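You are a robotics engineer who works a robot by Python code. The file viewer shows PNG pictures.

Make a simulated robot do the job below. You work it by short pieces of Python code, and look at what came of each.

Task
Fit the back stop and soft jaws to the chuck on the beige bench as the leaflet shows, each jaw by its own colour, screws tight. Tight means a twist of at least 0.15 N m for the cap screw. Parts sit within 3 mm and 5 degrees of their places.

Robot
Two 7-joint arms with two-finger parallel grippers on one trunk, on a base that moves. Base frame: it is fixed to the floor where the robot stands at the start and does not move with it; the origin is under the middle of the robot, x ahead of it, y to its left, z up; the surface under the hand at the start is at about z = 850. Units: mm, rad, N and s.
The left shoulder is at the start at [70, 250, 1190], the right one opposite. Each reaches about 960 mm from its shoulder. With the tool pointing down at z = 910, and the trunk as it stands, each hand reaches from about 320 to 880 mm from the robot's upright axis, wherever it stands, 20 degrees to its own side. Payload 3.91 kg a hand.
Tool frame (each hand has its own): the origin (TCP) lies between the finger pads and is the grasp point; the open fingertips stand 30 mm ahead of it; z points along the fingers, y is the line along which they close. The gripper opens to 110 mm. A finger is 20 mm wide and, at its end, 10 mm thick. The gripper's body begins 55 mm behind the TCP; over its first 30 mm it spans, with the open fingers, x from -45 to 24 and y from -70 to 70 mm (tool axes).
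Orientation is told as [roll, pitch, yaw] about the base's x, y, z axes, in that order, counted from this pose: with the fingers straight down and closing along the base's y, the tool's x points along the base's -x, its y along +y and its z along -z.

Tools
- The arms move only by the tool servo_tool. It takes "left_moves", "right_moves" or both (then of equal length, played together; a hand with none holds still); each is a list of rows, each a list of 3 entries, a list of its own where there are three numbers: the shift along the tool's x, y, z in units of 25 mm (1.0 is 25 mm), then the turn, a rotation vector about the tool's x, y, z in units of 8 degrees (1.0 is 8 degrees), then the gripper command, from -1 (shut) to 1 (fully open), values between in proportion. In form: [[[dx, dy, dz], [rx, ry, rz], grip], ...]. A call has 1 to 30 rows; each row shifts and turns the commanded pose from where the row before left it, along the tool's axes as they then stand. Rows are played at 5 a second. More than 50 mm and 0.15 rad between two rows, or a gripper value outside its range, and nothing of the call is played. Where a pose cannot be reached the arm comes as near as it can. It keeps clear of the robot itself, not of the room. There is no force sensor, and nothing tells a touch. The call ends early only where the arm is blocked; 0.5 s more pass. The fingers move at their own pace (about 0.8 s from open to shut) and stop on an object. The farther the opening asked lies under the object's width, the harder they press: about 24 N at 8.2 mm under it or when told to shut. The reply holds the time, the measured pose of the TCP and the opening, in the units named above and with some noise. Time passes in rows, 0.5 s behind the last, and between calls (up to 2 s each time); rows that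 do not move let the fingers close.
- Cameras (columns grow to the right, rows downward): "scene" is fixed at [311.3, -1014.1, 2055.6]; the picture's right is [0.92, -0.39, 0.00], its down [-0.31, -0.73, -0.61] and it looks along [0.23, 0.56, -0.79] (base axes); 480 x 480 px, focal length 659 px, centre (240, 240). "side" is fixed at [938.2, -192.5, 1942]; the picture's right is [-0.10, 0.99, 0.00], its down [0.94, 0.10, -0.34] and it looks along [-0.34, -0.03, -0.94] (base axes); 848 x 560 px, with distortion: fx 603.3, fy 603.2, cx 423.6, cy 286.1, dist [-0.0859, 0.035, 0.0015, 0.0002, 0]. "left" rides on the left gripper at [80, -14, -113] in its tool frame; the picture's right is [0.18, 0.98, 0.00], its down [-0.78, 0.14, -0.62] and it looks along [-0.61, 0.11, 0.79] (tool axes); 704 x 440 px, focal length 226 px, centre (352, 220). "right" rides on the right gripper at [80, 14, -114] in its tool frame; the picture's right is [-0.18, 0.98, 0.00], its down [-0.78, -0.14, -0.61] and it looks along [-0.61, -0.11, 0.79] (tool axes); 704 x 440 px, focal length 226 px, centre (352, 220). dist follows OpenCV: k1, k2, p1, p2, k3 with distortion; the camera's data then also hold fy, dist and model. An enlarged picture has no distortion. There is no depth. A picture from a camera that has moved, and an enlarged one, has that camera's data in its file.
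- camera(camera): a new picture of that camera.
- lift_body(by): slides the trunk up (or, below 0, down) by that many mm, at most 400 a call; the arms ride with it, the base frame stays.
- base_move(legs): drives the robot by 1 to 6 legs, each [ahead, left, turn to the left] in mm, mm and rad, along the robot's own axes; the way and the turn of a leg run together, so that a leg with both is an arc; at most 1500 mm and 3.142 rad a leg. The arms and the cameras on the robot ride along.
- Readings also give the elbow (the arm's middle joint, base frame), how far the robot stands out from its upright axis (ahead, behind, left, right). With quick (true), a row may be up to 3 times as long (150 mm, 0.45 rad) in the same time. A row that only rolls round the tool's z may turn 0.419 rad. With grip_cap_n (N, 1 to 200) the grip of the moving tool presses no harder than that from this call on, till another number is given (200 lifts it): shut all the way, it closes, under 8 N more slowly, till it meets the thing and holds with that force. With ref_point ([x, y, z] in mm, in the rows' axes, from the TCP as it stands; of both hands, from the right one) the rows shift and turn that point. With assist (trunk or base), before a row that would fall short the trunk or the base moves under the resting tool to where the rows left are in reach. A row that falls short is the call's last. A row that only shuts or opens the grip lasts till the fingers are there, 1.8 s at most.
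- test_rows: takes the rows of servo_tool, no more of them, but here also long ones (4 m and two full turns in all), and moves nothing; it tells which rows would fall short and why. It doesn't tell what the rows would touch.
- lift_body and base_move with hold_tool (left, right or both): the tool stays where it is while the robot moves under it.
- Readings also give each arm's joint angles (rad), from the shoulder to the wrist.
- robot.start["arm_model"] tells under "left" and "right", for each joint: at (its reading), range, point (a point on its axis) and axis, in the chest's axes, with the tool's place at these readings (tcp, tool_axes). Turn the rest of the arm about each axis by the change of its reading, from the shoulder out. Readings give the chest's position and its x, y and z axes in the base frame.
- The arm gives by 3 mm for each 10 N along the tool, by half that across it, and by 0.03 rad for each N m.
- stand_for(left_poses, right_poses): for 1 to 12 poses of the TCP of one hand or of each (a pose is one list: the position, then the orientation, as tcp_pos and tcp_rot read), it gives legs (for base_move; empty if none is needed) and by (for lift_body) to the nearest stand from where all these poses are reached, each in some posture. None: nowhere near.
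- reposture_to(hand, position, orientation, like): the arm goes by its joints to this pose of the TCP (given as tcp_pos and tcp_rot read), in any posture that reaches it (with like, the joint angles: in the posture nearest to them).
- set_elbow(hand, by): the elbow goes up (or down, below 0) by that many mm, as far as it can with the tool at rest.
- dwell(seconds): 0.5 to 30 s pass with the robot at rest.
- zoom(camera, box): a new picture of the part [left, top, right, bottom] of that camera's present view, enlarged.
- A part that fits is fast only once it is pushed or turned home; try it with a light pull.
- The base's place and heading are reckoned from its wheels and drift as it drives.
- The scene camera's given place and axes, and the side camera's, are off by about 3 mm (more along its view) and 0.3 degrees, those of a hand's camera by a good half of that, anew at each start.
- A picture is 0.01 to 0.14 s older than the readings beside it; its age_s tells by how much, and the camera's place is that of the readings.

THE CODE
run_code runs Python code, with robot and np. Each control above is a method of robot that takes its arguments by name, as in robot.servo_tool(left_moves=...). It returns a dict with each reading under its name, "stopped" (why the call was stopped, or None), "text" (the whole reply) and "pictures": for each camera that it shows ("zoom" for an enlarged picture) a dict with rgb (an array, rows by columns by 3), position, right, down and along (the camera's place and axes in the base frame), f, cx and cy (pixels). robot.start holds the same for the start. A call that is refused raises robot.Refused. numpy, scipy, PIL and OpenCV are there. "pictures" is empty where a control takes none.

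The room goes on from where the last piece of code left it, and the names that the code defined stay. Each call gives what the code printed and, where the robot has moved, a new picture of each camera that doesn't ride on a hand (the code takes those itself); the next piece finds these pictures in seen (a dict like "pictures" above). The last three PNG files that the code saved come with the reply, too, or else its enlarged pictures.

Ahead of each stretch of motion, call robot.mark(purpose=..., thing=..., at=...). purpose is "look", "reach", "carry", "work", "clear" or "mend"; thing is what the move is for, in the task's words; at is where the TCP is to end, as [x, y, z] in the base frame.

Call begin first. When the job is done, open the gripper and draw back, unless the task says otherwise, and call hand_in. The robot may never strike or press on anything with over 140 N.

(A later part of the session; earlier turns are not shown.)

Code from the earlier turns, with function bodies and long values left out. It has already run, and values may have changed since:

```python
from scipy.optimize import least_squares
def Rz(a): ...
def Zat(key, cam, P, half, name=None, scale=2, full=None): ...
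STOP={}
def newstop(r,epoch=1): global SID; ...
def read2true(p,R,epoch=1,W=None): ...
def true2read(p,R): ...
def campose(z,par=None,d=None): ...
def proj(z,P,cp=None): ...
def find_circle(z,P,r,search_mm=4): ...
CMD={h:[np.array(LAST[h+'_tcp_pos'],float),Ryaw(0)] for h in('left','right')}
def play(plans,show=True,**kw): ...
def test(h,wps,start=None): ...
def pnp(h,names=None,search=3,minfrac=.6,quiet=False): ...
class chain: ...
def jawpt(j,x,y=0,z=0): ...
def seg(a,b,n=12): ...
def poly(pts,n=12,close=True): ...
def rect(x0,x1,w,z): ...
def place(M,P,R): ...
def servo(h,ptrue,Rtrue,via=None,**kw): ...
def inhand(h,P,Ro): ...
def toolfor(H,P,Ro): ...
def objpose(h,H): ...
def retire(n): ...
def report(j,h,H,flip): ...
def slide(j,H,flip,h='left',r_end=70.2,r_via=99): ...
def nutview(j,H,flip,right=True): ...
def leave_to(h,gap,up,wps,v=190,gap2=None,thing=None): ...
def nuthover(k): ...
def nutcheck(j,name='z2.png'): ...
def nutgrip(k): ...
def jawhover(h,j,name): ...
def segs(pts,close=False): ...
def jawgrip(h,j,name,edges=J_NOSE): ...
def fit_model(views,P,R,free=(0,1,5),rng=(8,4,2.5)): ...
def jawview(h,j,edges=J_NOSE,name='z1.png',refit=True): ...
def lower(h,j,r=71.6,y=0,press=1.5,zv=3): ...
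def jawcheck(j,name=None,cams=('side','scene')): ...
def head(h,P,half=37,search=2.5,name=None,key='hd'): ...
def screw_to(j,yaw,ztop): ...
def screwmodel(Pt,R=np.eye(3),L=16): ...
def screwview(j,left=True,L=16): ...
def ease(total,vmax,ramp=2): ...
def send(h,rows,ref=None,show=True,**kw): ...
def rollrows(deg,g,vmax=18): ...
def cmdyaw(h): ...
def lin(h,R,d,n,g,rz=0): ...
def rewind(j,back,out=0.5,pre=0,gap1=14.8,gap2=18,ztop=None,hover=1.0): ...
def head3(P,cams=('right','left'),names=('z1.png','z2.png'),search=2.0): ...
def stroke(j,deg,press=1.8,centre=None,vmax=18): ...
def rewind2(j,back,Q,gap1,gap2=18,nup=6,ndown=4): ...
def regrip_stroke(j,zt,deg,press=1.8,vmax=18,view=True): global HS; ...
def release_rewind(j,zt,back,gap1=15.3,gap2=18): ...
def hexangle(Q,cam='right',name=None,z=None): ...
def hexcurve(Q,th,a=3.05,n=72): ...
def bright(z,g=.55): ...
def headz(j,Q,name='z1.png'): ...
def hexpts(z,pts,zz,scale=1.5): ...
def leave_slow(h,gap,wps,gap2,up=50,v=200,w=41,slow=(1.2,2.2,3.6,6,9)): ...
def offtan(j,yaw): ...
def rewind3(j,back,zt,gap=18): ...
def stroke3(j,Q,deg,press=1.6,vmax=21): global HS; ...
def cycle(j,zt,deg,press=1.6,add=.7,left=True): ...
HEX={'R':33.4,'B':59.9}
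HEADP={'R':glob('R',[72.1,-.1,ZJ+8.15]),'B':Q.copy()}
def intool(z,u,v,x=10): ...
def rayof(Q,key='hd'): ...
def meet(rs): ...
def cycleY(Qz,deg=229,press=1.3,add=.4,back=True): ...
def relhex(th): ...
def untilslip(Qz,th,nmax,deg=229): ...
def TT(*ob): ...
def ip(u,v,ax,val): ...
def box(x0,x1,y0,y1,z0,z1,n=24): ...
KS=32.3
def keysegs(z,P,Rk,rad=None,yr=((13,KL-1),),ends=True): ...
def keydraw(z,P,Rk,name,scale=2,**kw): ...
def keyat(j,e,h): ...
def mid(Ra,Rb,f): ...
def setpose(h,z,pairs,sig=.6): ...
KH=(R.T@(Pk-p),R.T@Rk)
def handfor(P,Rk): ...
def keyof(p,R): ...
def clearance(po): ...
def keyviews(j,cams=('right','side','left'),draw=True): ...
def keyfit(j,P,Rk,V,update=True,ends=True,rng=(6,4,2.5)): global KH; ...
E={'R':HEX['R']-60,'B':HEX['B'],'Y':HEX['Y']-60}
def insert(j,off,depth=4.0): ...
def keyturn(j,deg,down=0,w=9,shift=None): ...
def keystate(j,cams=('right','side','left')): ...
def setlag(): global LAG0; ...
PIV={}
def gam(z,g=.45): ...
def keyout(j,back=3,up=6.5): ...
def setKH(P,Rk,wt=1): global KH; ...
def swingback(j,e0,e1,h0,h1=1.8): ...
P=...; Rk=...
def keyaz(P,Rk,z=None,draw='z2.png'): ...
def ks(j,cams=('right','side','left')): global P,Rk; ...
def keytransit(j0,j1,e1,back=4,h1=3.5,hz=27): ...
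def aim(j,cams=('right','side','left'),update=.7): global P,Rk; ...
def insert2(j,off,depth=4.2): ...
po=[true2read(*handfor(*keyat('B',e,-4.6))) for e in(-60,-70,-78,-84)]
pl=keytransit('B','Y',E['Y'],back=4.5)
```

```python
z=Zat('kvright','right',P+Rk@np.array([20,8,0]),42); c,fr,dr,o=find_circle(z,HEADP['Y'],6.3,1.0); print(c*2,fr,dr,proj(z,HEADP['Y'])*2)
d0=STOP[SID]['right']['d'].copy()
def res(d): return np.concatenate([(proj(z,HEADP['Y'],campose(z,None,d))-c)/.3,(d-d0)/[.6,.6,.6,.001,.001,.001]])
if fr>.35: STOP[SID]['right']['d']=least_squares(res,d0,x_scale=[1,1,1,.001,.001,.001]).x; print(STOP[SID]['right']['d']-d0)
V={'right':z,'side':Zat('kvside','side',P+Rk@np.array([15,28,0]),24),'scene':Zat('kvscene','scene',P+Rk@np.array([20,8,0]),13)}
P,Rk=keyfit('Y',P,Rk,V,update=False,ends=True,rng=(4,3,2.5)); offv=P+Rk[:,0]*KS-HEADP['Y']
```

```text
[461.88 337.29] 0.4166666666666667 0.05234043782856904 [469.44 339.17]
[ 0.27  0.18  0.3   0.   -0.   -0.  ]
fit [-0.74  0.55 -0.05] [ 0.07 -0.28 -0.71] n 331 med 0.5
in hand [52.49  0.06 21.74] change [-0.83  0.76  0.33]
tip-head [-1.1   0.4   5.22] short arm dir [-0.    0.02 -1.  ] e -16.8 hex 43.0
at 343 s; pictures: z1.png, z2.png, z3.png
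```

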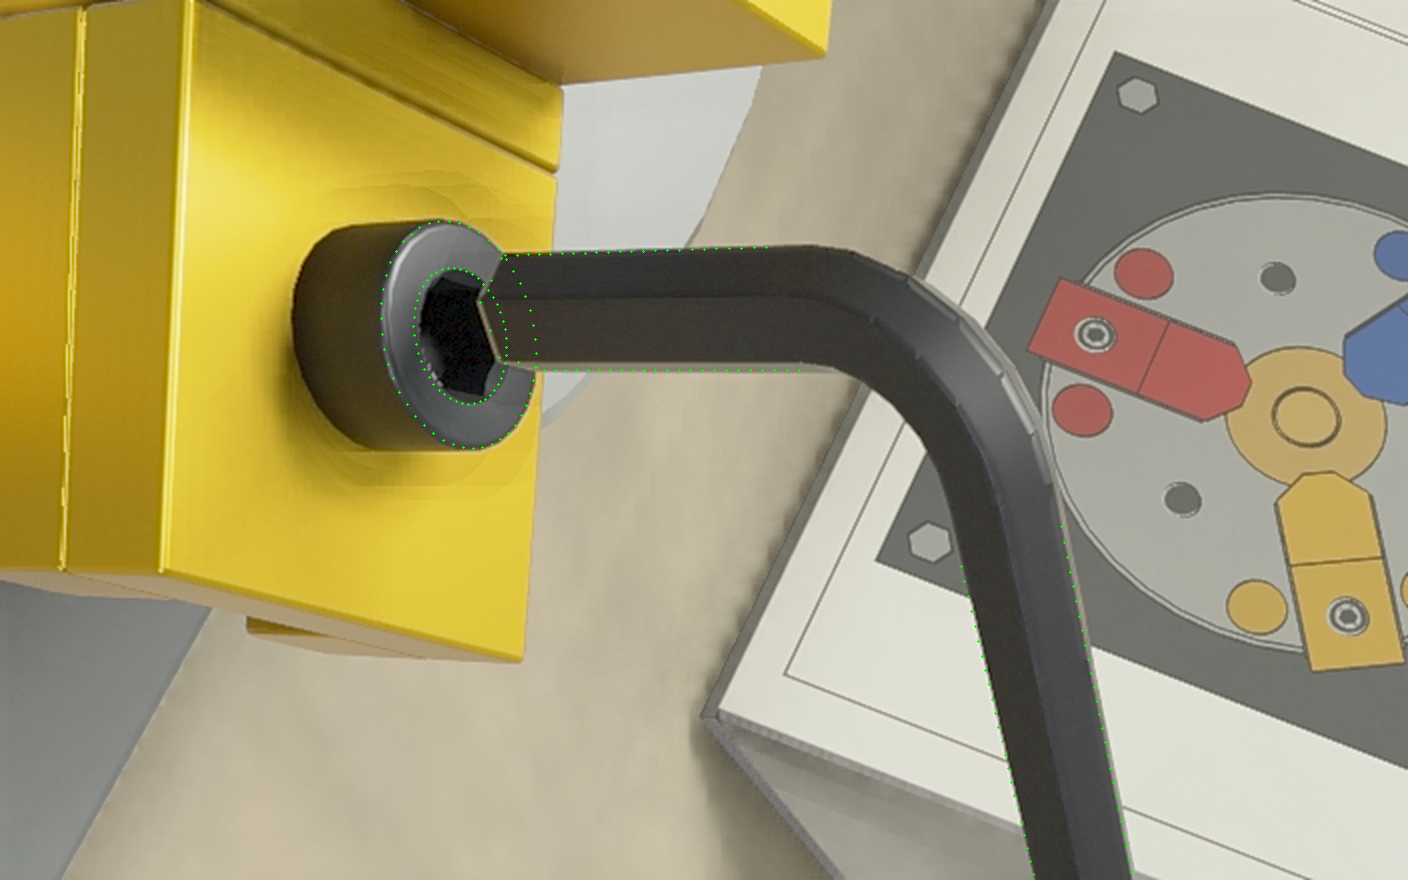

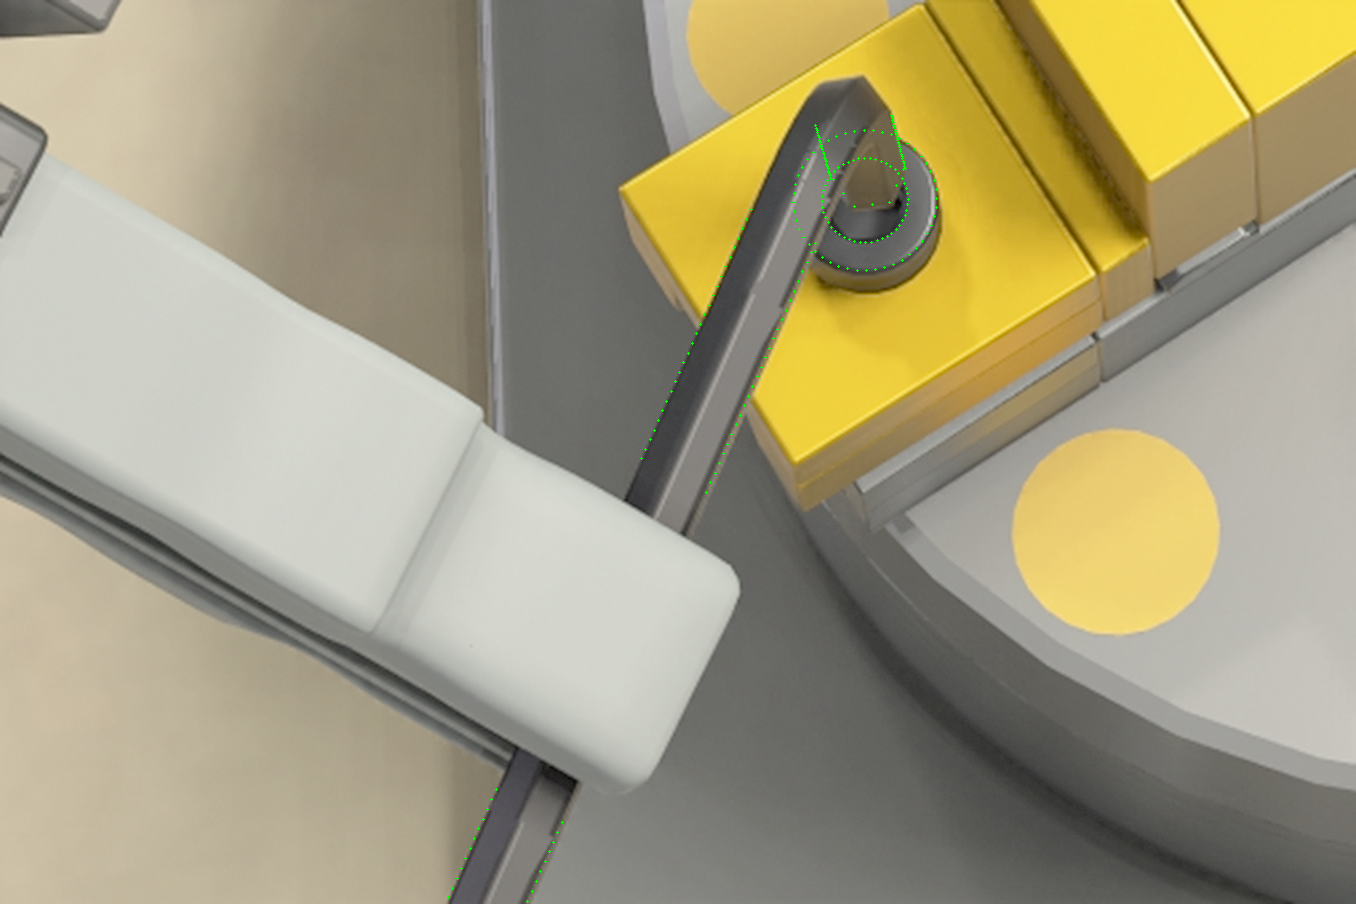

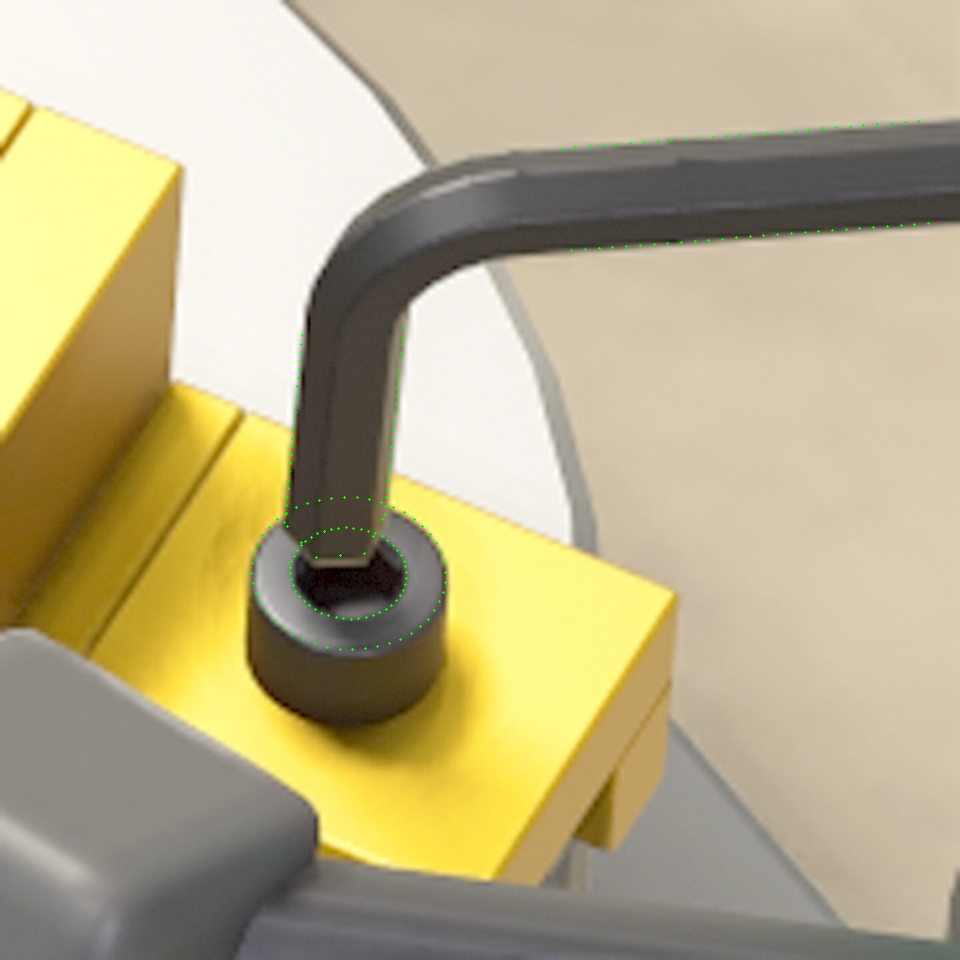

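```python
setKH(P,Rk,.5)
robot.mark(purpose='carry',thing='hex key into the yellow jaw\'s cap screw',at=handfor(*keyat('Y',E['Y'],-4.3))[0].tolist())
r=insert2('Y',np.array([-1.1,.42,5.1]))
pnp('right',minfrac=.4,quiet=True); setlag(); e=ks('Y',('right','side','scene'))
```

```text
t344.4 sid102 right [ 761.  -297.6 1015.9] [ 60.56  -0.52 -19.42] err [-0.72 -1.11  0.35] [ 2.16  0.73 -5.28] gap 5.4 q [ 1.    0.55 -0.98  1.71  1.44 -0.86  1.19]
pnp right ['yA'] rms 0.02 true [ 760.15 -298.53 1016.12] [ 60.57  -0.5  -19.5 ] true-cmd [-0.99 -0.51  0.56] [ 2.35  0.87 -5.4 ]
fit [-0.3   0.02 -0.17] [-0.23  0.49 -0.58] n 266 med 0.36
in hand [52.28  0.19 22.48] change [-0.47  0.49  0.41]
tip-head [ 0.04  0.36 -4.76] short arm dir [-0.01  0.02 -1.  ] e -16.8 hex 43.0
LAG back -0.00 along 0.00 up 0.00  rot [-0. -0. -0.] e hand -17.1
key azimuth -16.71 corner shift -0.04 n 13 4
PIVOT since grasp 2.66
at 344 s; pictures: scene, side, z1.png, z2.png, z3.png
```

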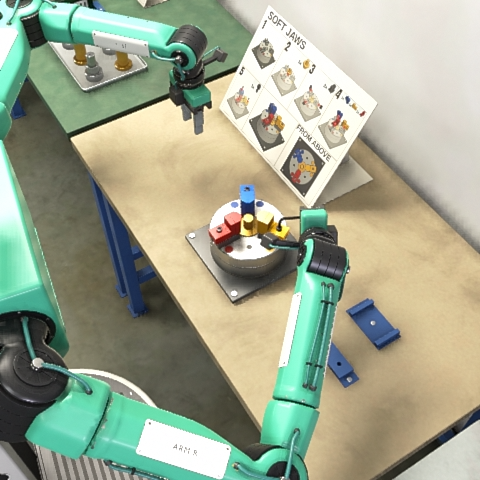

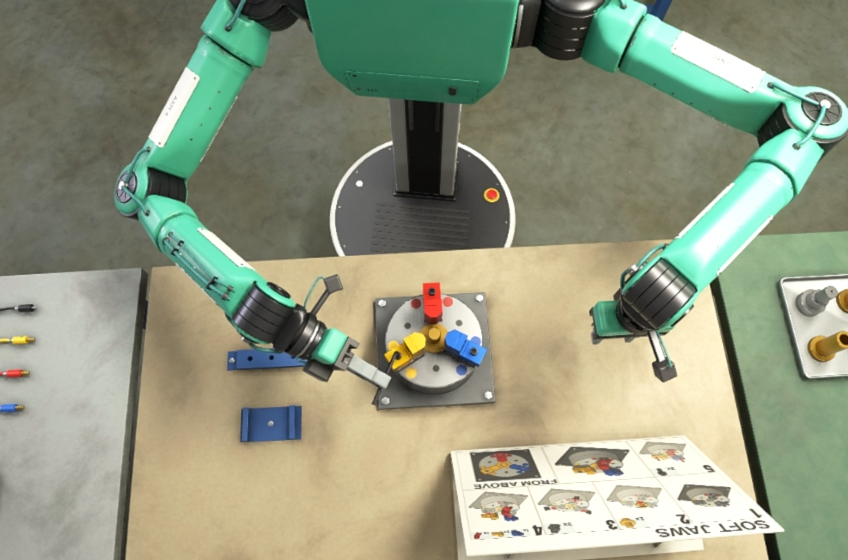

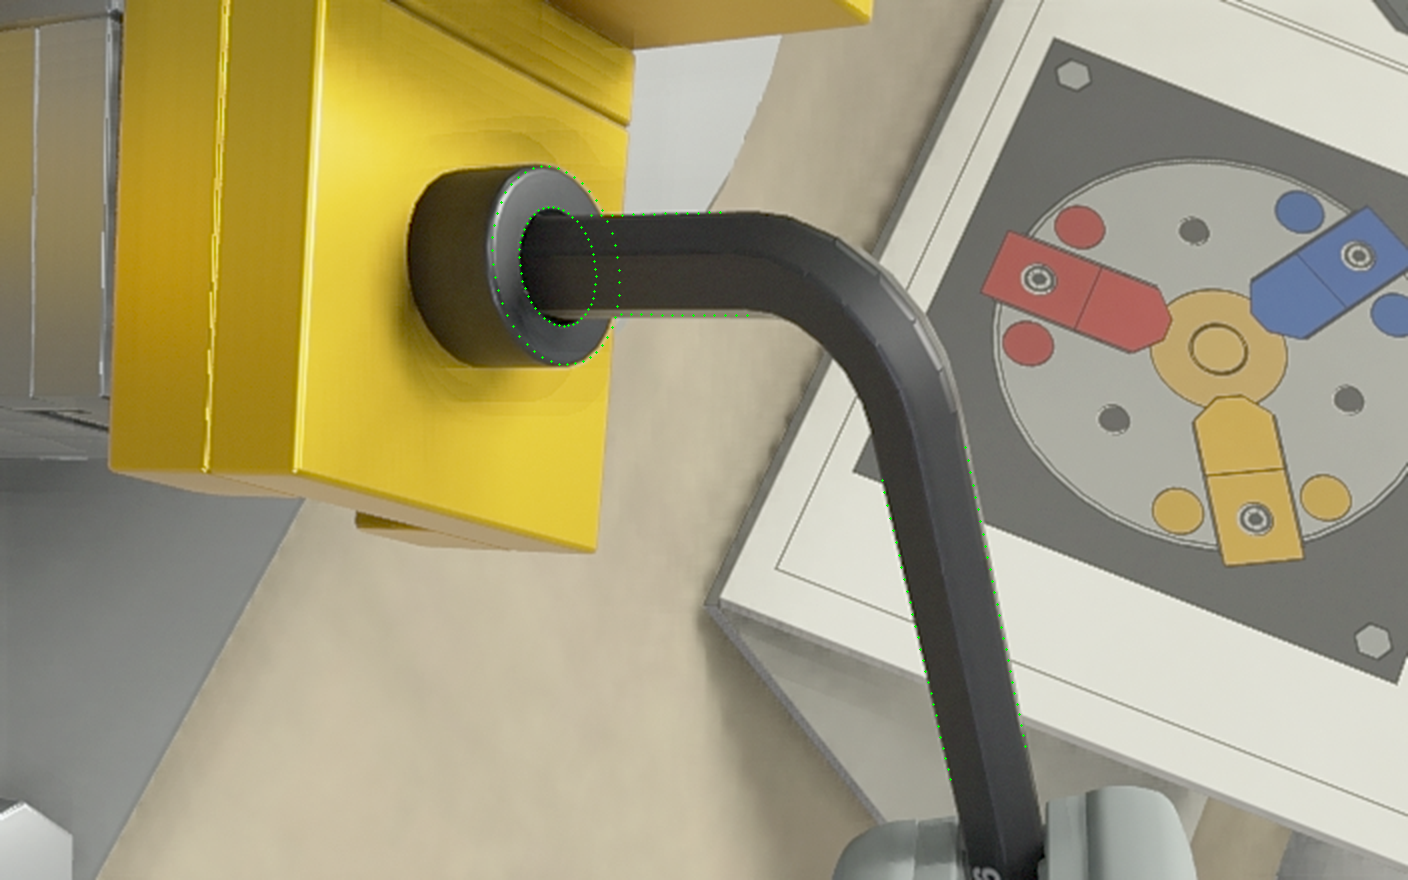

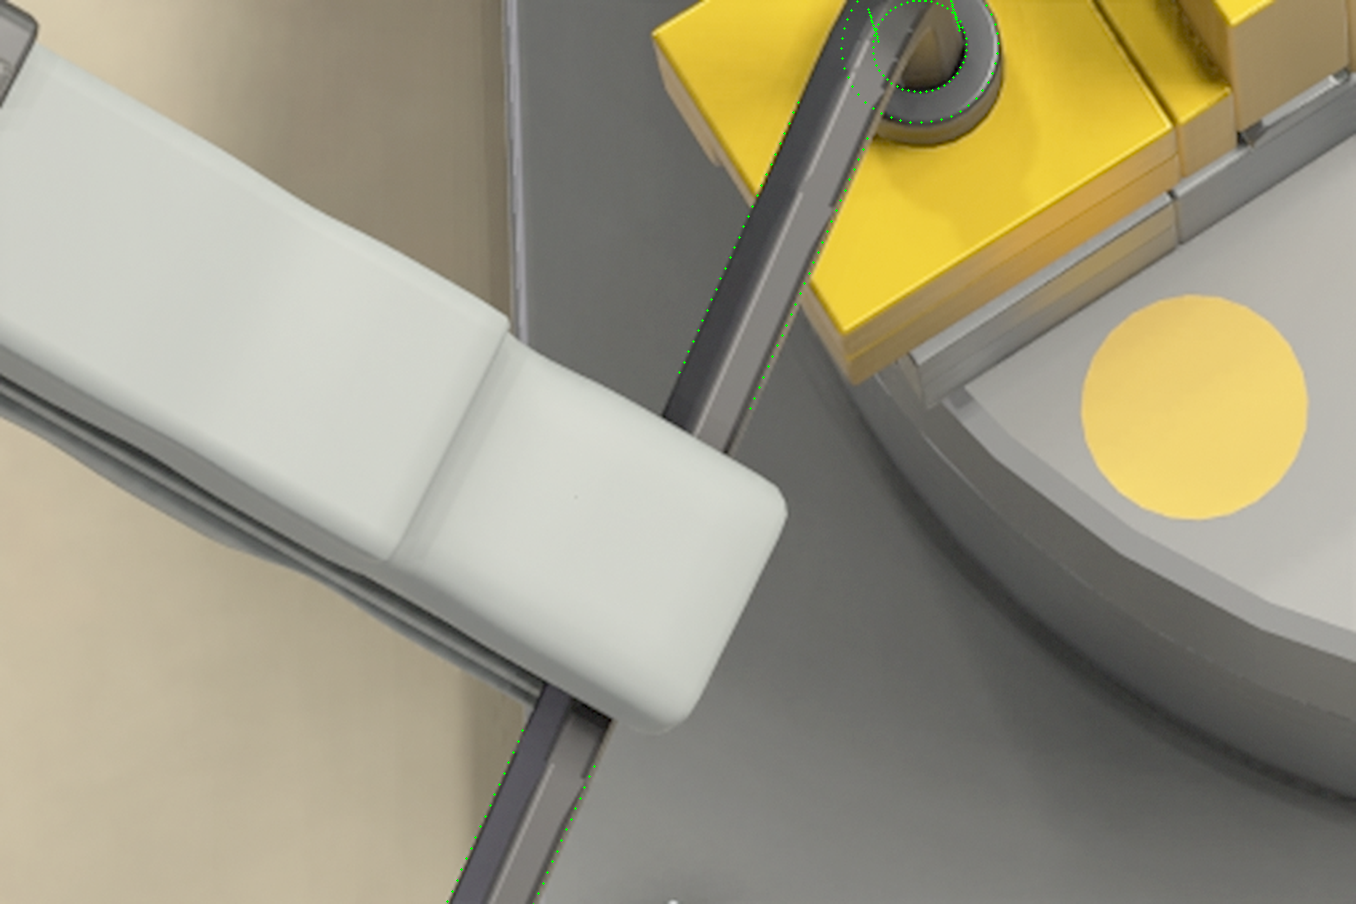

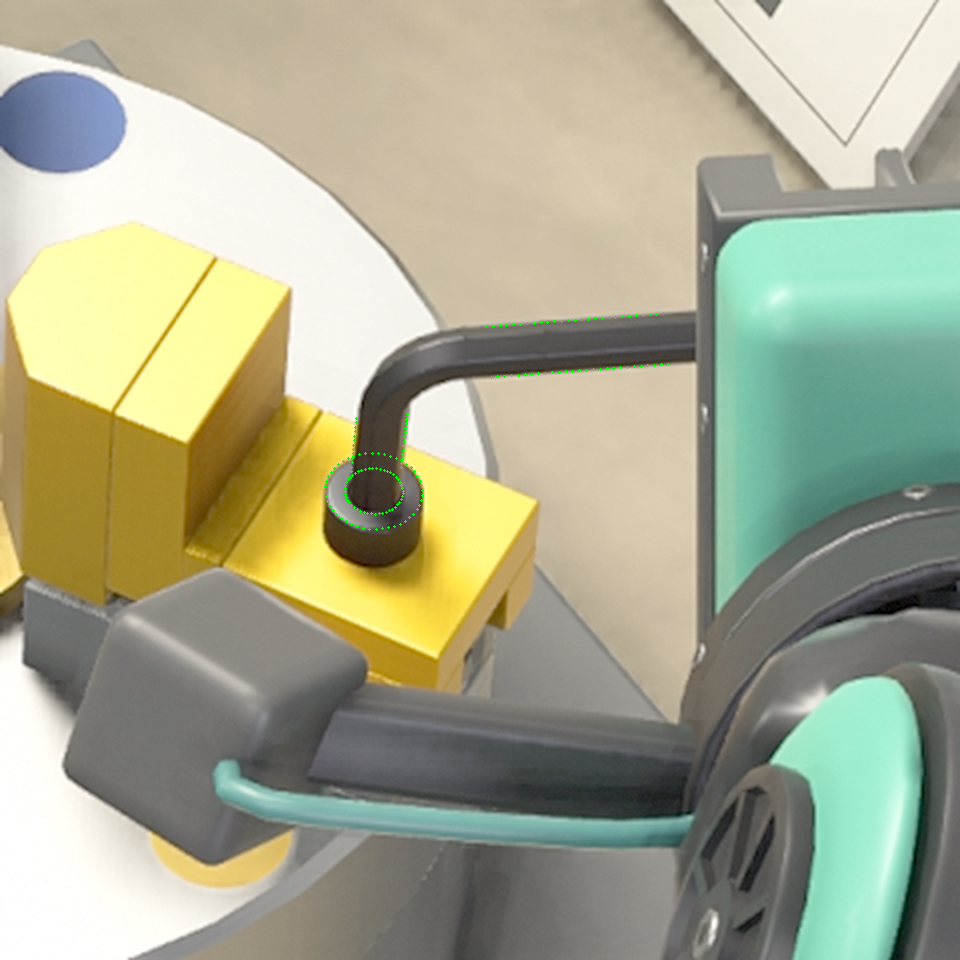

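```python
robot.mark(purpose='work',thing='cap screw of the yellow jaw, with the hex key',at=handfor(*keyat('Y',-95,-4.5))[0].tolist())
r=keyturn('Y',48,down=.1,w=20); e=ks('Y',('right','side'))
```

```text
t347.0 sid103 right [ 719.9 -317.  1017.5] [ 60.96  -0.86 -67.21] err [-0.6  -0.55  2.05] [-0.83 -9.89 -1.43] gap 5.4 q [ 0.81  0.45 -0.94  2.08  0.25 -1.31  2.35]
pnp right ['yA', 'd1'] rms 0.09 true [ 719.31 -318.02 1016.91] [ 60.96  -0.85 -67.3 ] true-cmd [-0.58 -0.1   1.45] [-0.71 -9.81 -1.81]
fit [ 0.21  0.32 -0.12] [-0.67  4.46 -0.3 ] n 230 med 0.61
in hand [51.98 -0.28 22.71] change [-4.45  0.76  0.12]
tip-head [ 3.03  1.06 -4.52] short arm dir [ 0.08  0.05 -1.  ] e -64.2 hex 43.0
LAG back 0.55 along -0.18 up 0.89  rot [ -3.1 -10.7   3.6] e hand -64.8
key azimuth -63.73 corner shift -0.41 n 9 12
PIVOT since grasp 3.44
at 347 s; pictures: scene, side, z1.png, z2.png
```

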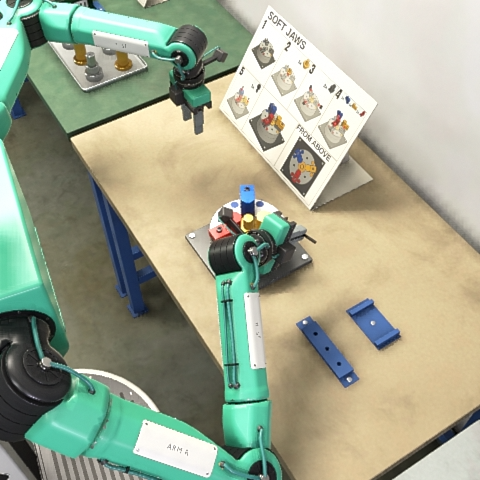

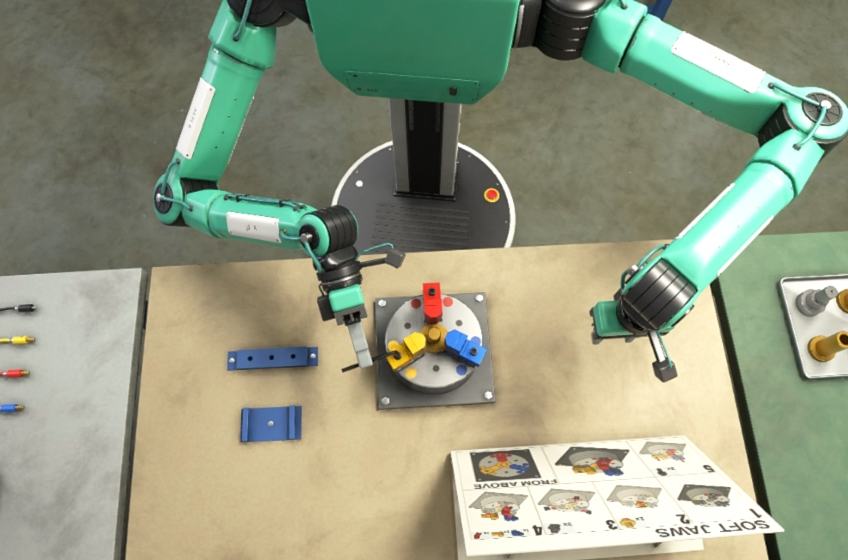

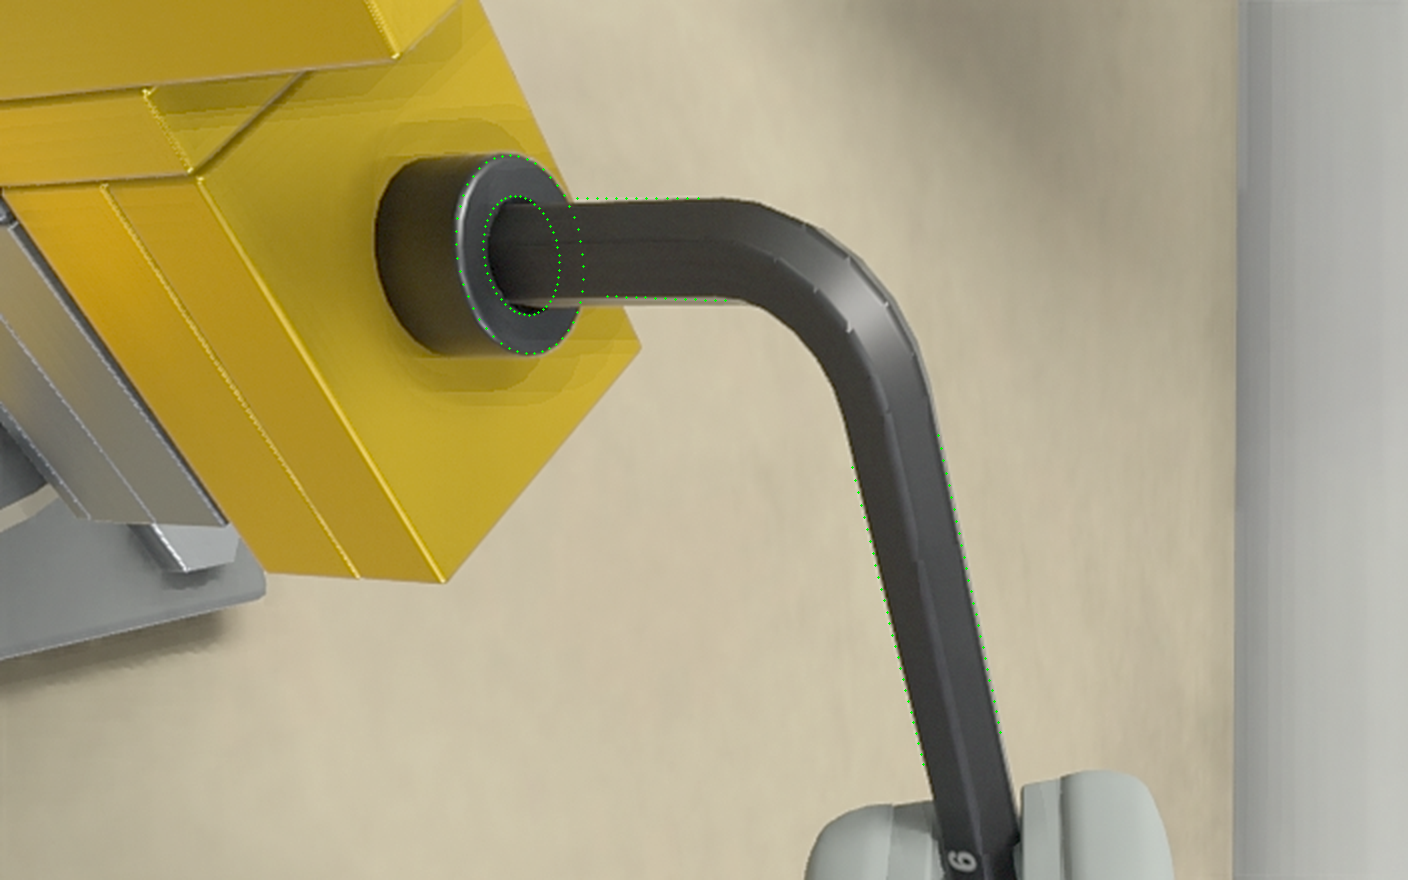

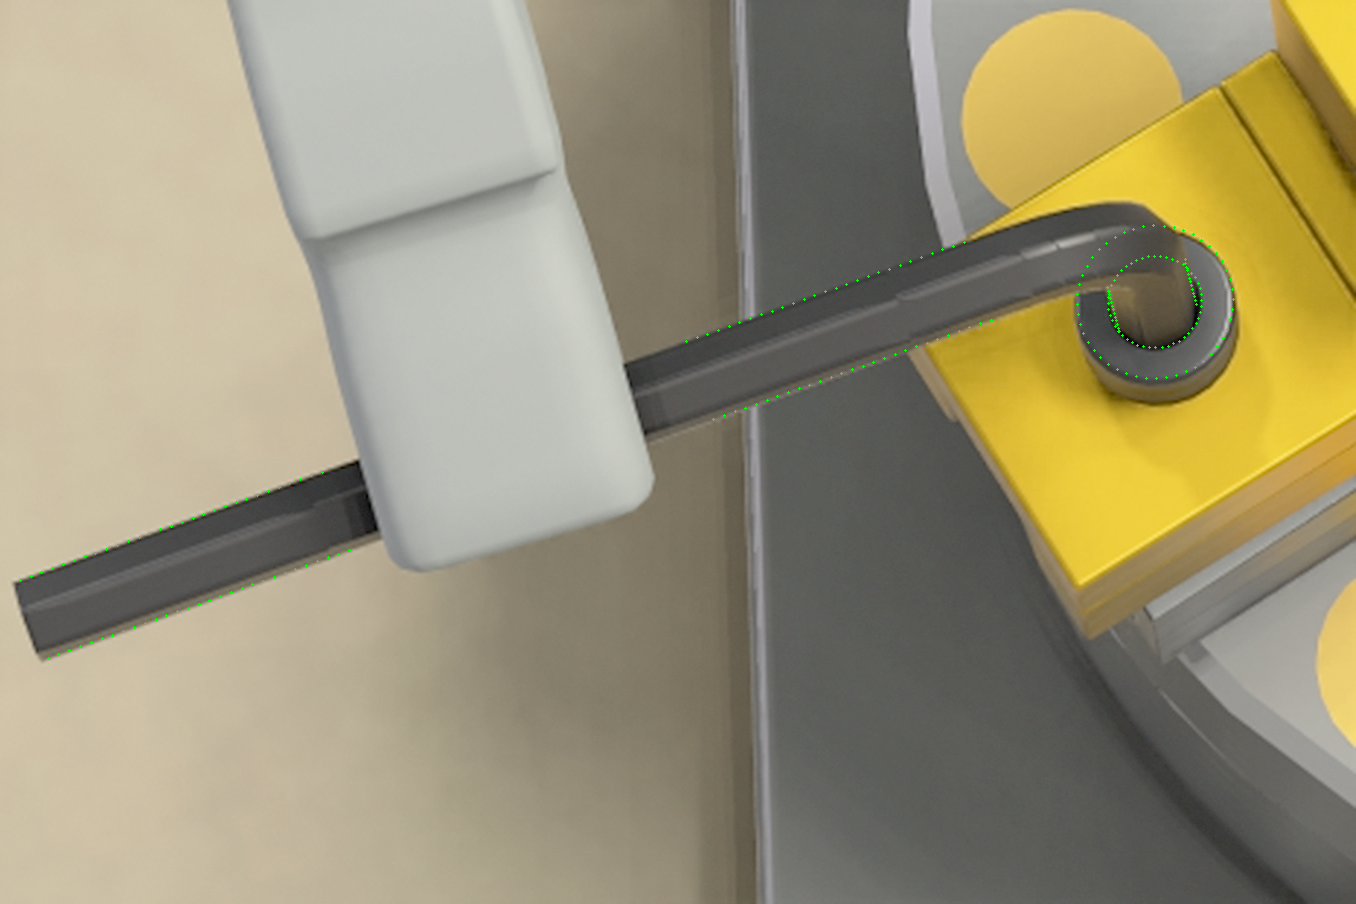

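```python
r=keyturn('Y',31,w=20); e=ks('Y',('right','side'))
```

```text
t349.1 sid104 right [ 691.7 -310.2 1018. ] [ 60.5   -0.86 -98.2 ] err [ 0.44 -0.87  2.55] [-4.67 -0.13 -1.48] gap 5.4 q [ 0.77  0.19 -0.99  2.05 -0.22 -1.84  2.59]
pnp right ['rA', 'yA', 'd1'] rms 0.30 true [ 690.98 -311.3  1016.99] [ 60.54  -0.87 -98.33] true-cmd [ 0.32 -0.53  1.54] [-5.   -0.75 -2.32]
fit [-0.25 -0.05  0.4 ] [-1.03  0.5  -0.74] n 224 med 0.68
in hand [52.33 -0.14 22.01] change [-0.48  1.26  0.14]
tip-head [ 0.9   0.12 -4.28] short arm dir [ 0.02  0.01 -1.  ] e -94.8 hex 43.0
LAG back 1.32 along -0.08 up 0.97  rot [-7.4 -1.6  3.1] e hand -95.9
key azimuth -94.67 corner shift -0.55 n 12 12
PIVOT since grasp 3.52
at 349 s; pictures: scene, side, z1.png, z2.png
```

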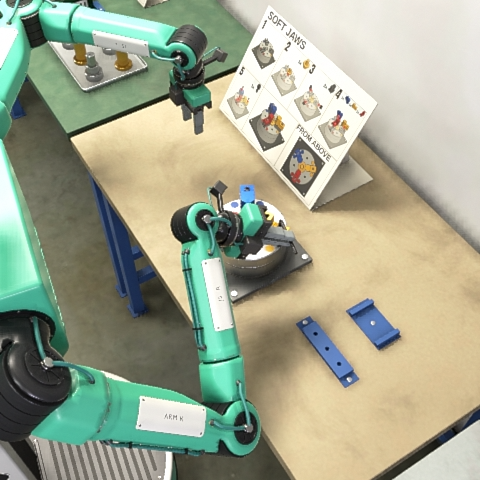

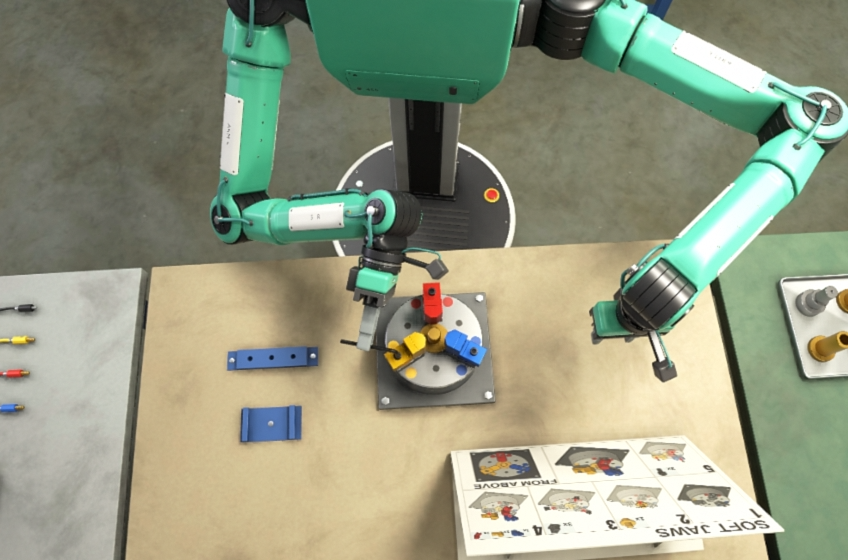

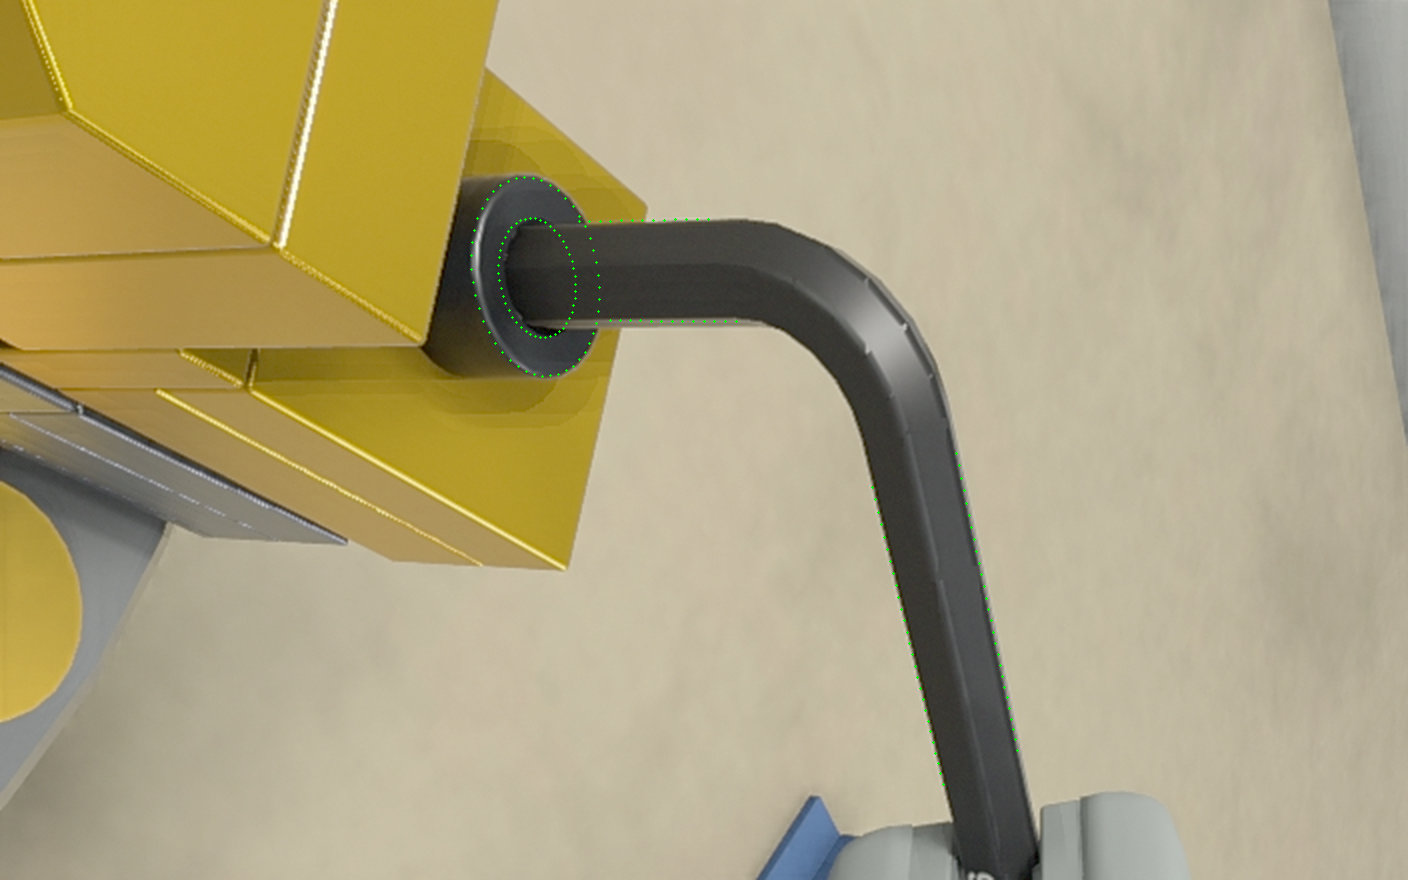

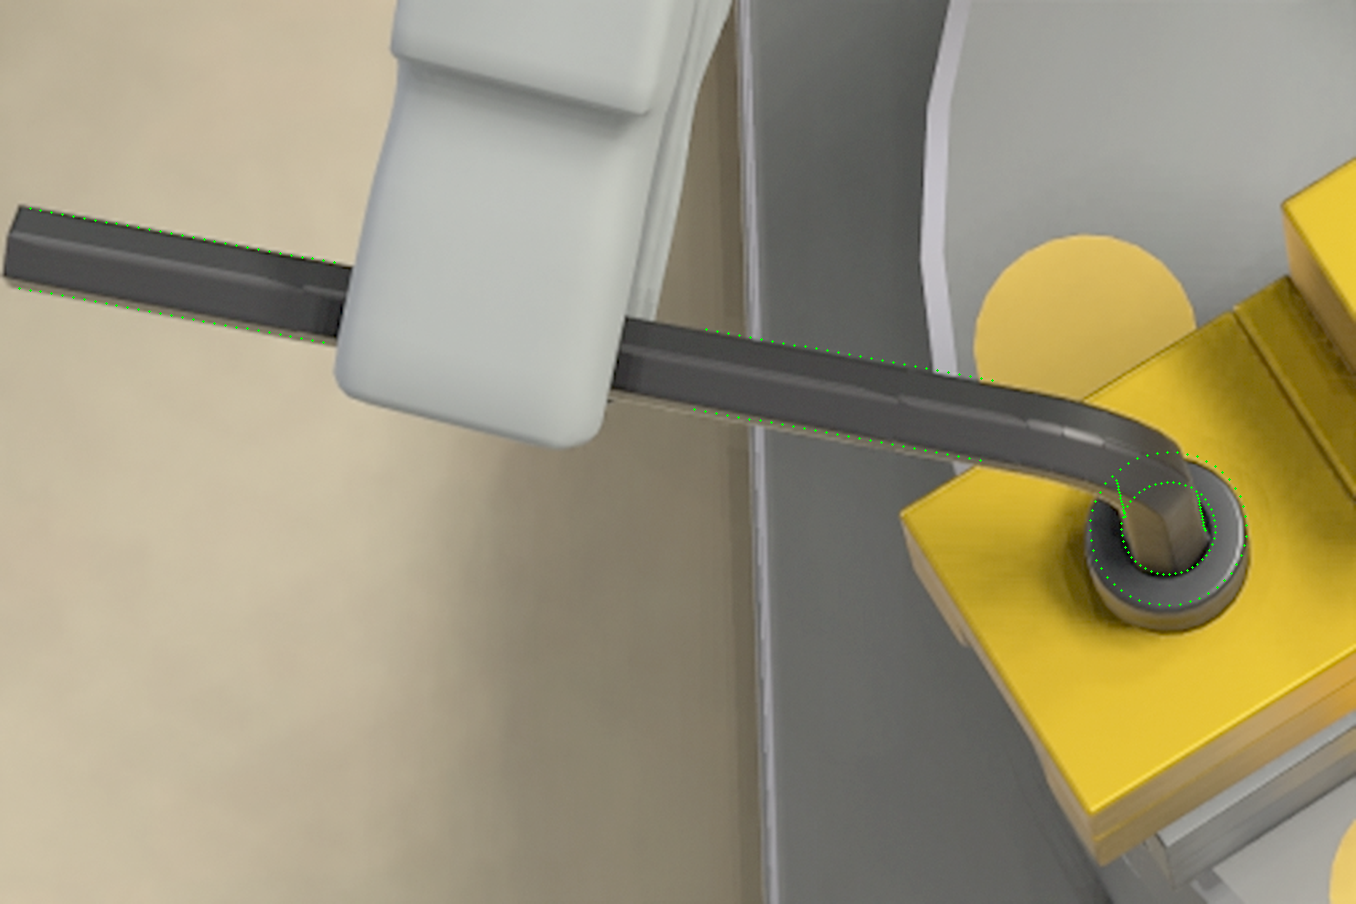

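```python
import inspect
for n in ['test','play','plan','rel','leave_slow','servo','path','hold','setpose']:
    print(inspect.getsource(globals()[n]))
pc,Rc=CMD['right']; c=PIV['Y']
po=[(c+Rz(-a)@(pc-c),Rz(-a)@Rc) for a in (5,10,15,20,25,30,35,40)]
print(clearance(po))
e=ks('Y',('right','side','scene'))
```

```text
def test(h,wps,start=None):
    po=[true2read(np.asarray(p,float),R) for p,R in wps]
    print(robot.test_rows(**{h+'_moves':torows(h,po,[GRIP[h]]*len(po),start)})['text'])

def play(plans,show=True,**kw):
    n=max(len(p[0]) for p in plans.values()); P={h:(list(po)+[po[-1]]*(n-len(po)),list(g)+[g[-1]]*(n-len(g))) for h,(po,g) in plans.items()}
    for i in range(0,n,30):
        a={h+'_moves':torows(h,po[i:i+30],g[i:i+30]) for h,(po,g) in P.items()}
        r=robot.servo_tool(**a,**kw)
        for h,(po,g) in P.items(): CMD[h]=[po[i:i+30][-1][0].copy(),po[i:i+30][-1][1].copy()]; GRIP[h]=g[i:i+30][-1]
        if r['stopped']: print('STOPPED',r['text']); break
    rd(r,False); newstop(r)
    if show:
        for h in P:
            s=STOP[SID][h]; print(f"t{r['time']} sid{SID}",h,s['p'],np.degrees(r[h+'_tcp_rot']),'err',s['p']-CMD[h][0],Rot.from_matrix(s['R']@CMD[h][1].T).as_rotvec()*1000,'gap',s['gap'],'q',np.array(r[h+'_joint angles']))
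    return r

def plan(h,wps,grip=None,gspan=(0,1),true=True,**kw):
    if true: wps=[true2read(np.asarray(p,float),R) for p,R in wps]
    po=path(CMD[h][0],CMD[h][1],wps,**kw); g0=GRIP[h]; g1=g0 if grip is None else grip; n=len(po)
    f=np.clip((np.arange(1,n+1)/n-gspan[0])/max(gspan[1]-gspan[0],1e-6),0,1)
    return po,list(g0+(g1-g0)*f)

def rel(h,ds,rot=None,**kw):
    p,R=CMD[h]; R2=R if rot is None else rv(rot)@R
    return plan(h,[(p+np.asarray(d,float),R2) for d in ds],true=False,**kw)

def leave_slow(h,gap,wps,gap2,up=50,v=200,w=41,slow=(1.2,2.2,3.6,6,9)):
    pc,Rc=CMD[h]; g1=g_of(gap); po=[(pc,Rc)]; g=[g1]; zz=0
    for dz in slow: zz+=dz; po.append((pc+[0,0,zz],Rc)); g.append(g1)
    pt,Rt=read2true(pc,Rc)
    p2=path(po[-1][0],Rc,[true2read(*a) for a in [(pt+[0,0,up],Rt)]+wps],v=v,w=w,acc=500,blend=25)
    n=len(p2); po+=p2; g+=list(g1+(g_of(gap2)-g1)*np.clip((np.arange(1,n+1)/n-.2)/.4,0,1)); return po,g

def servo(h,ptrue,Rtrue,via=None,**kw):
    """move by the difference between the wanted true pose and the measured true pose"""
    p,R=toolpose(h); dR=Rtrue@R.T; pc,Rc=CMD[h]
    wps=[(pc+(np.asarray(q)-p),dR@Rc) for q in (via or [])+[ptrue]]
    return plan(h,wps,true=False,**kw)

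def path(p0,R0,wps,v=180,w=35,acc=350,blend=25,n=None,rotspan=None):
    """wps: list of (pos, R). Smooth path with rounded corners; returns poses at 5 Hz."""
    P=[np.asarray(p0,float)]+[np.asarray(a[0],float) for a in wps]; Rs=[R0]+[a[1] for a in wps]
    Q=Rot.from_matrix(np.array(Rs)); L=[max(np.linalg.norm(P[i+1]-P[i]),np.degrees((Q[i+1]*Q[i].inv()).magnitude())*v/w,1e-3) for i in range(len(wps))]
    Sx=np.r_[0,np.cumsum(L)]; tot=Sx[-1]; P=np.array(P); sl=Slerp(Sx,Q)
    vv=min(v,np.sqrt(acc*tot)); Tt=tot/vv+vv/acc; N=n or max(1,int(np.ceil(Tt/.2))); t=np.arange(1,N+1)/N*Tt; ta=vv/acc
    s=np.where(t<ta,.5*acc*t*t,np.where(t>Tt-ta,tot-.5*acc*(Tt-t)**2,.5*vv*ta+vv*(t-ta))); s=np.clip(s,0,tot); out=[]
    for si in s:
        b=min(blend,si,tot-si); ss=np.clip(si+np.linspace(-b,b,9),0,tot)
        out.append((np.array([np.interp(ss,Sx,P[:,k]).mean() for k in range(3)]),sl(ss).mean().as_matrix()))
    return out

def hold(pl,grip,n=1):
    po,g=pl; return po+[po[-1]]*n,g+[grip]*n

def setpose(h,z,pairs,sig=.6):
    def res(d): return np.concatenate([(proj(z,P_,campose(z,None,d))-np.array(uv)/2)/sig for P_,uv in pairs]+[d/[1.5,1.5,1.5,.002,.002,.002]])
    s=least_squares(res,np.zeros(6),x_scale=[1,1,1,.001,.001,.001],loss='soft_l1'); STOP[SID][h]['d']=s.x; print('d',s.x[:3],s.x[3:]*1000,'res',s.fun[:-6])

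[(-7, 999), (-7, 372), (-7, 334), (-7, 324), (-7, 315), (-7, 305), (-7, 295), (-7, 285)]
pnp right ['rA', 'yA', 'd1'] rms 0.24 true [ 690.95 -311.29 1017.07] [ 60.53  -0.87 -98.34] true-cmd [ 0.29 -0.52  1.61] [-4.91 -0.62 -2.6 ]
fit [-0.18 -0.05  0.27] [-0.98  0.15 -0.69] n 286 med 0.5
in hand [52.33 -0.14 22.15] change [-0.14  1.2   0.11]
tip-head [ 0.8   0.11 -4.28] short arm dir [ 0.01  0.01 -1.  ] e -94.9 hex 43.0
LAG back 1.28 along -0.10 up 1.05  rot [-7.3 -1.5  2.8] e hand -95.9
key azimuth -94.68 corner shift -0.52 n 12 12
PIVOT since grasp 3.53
at 349 s; pictures: z1.png, z2.png, z3.png
```

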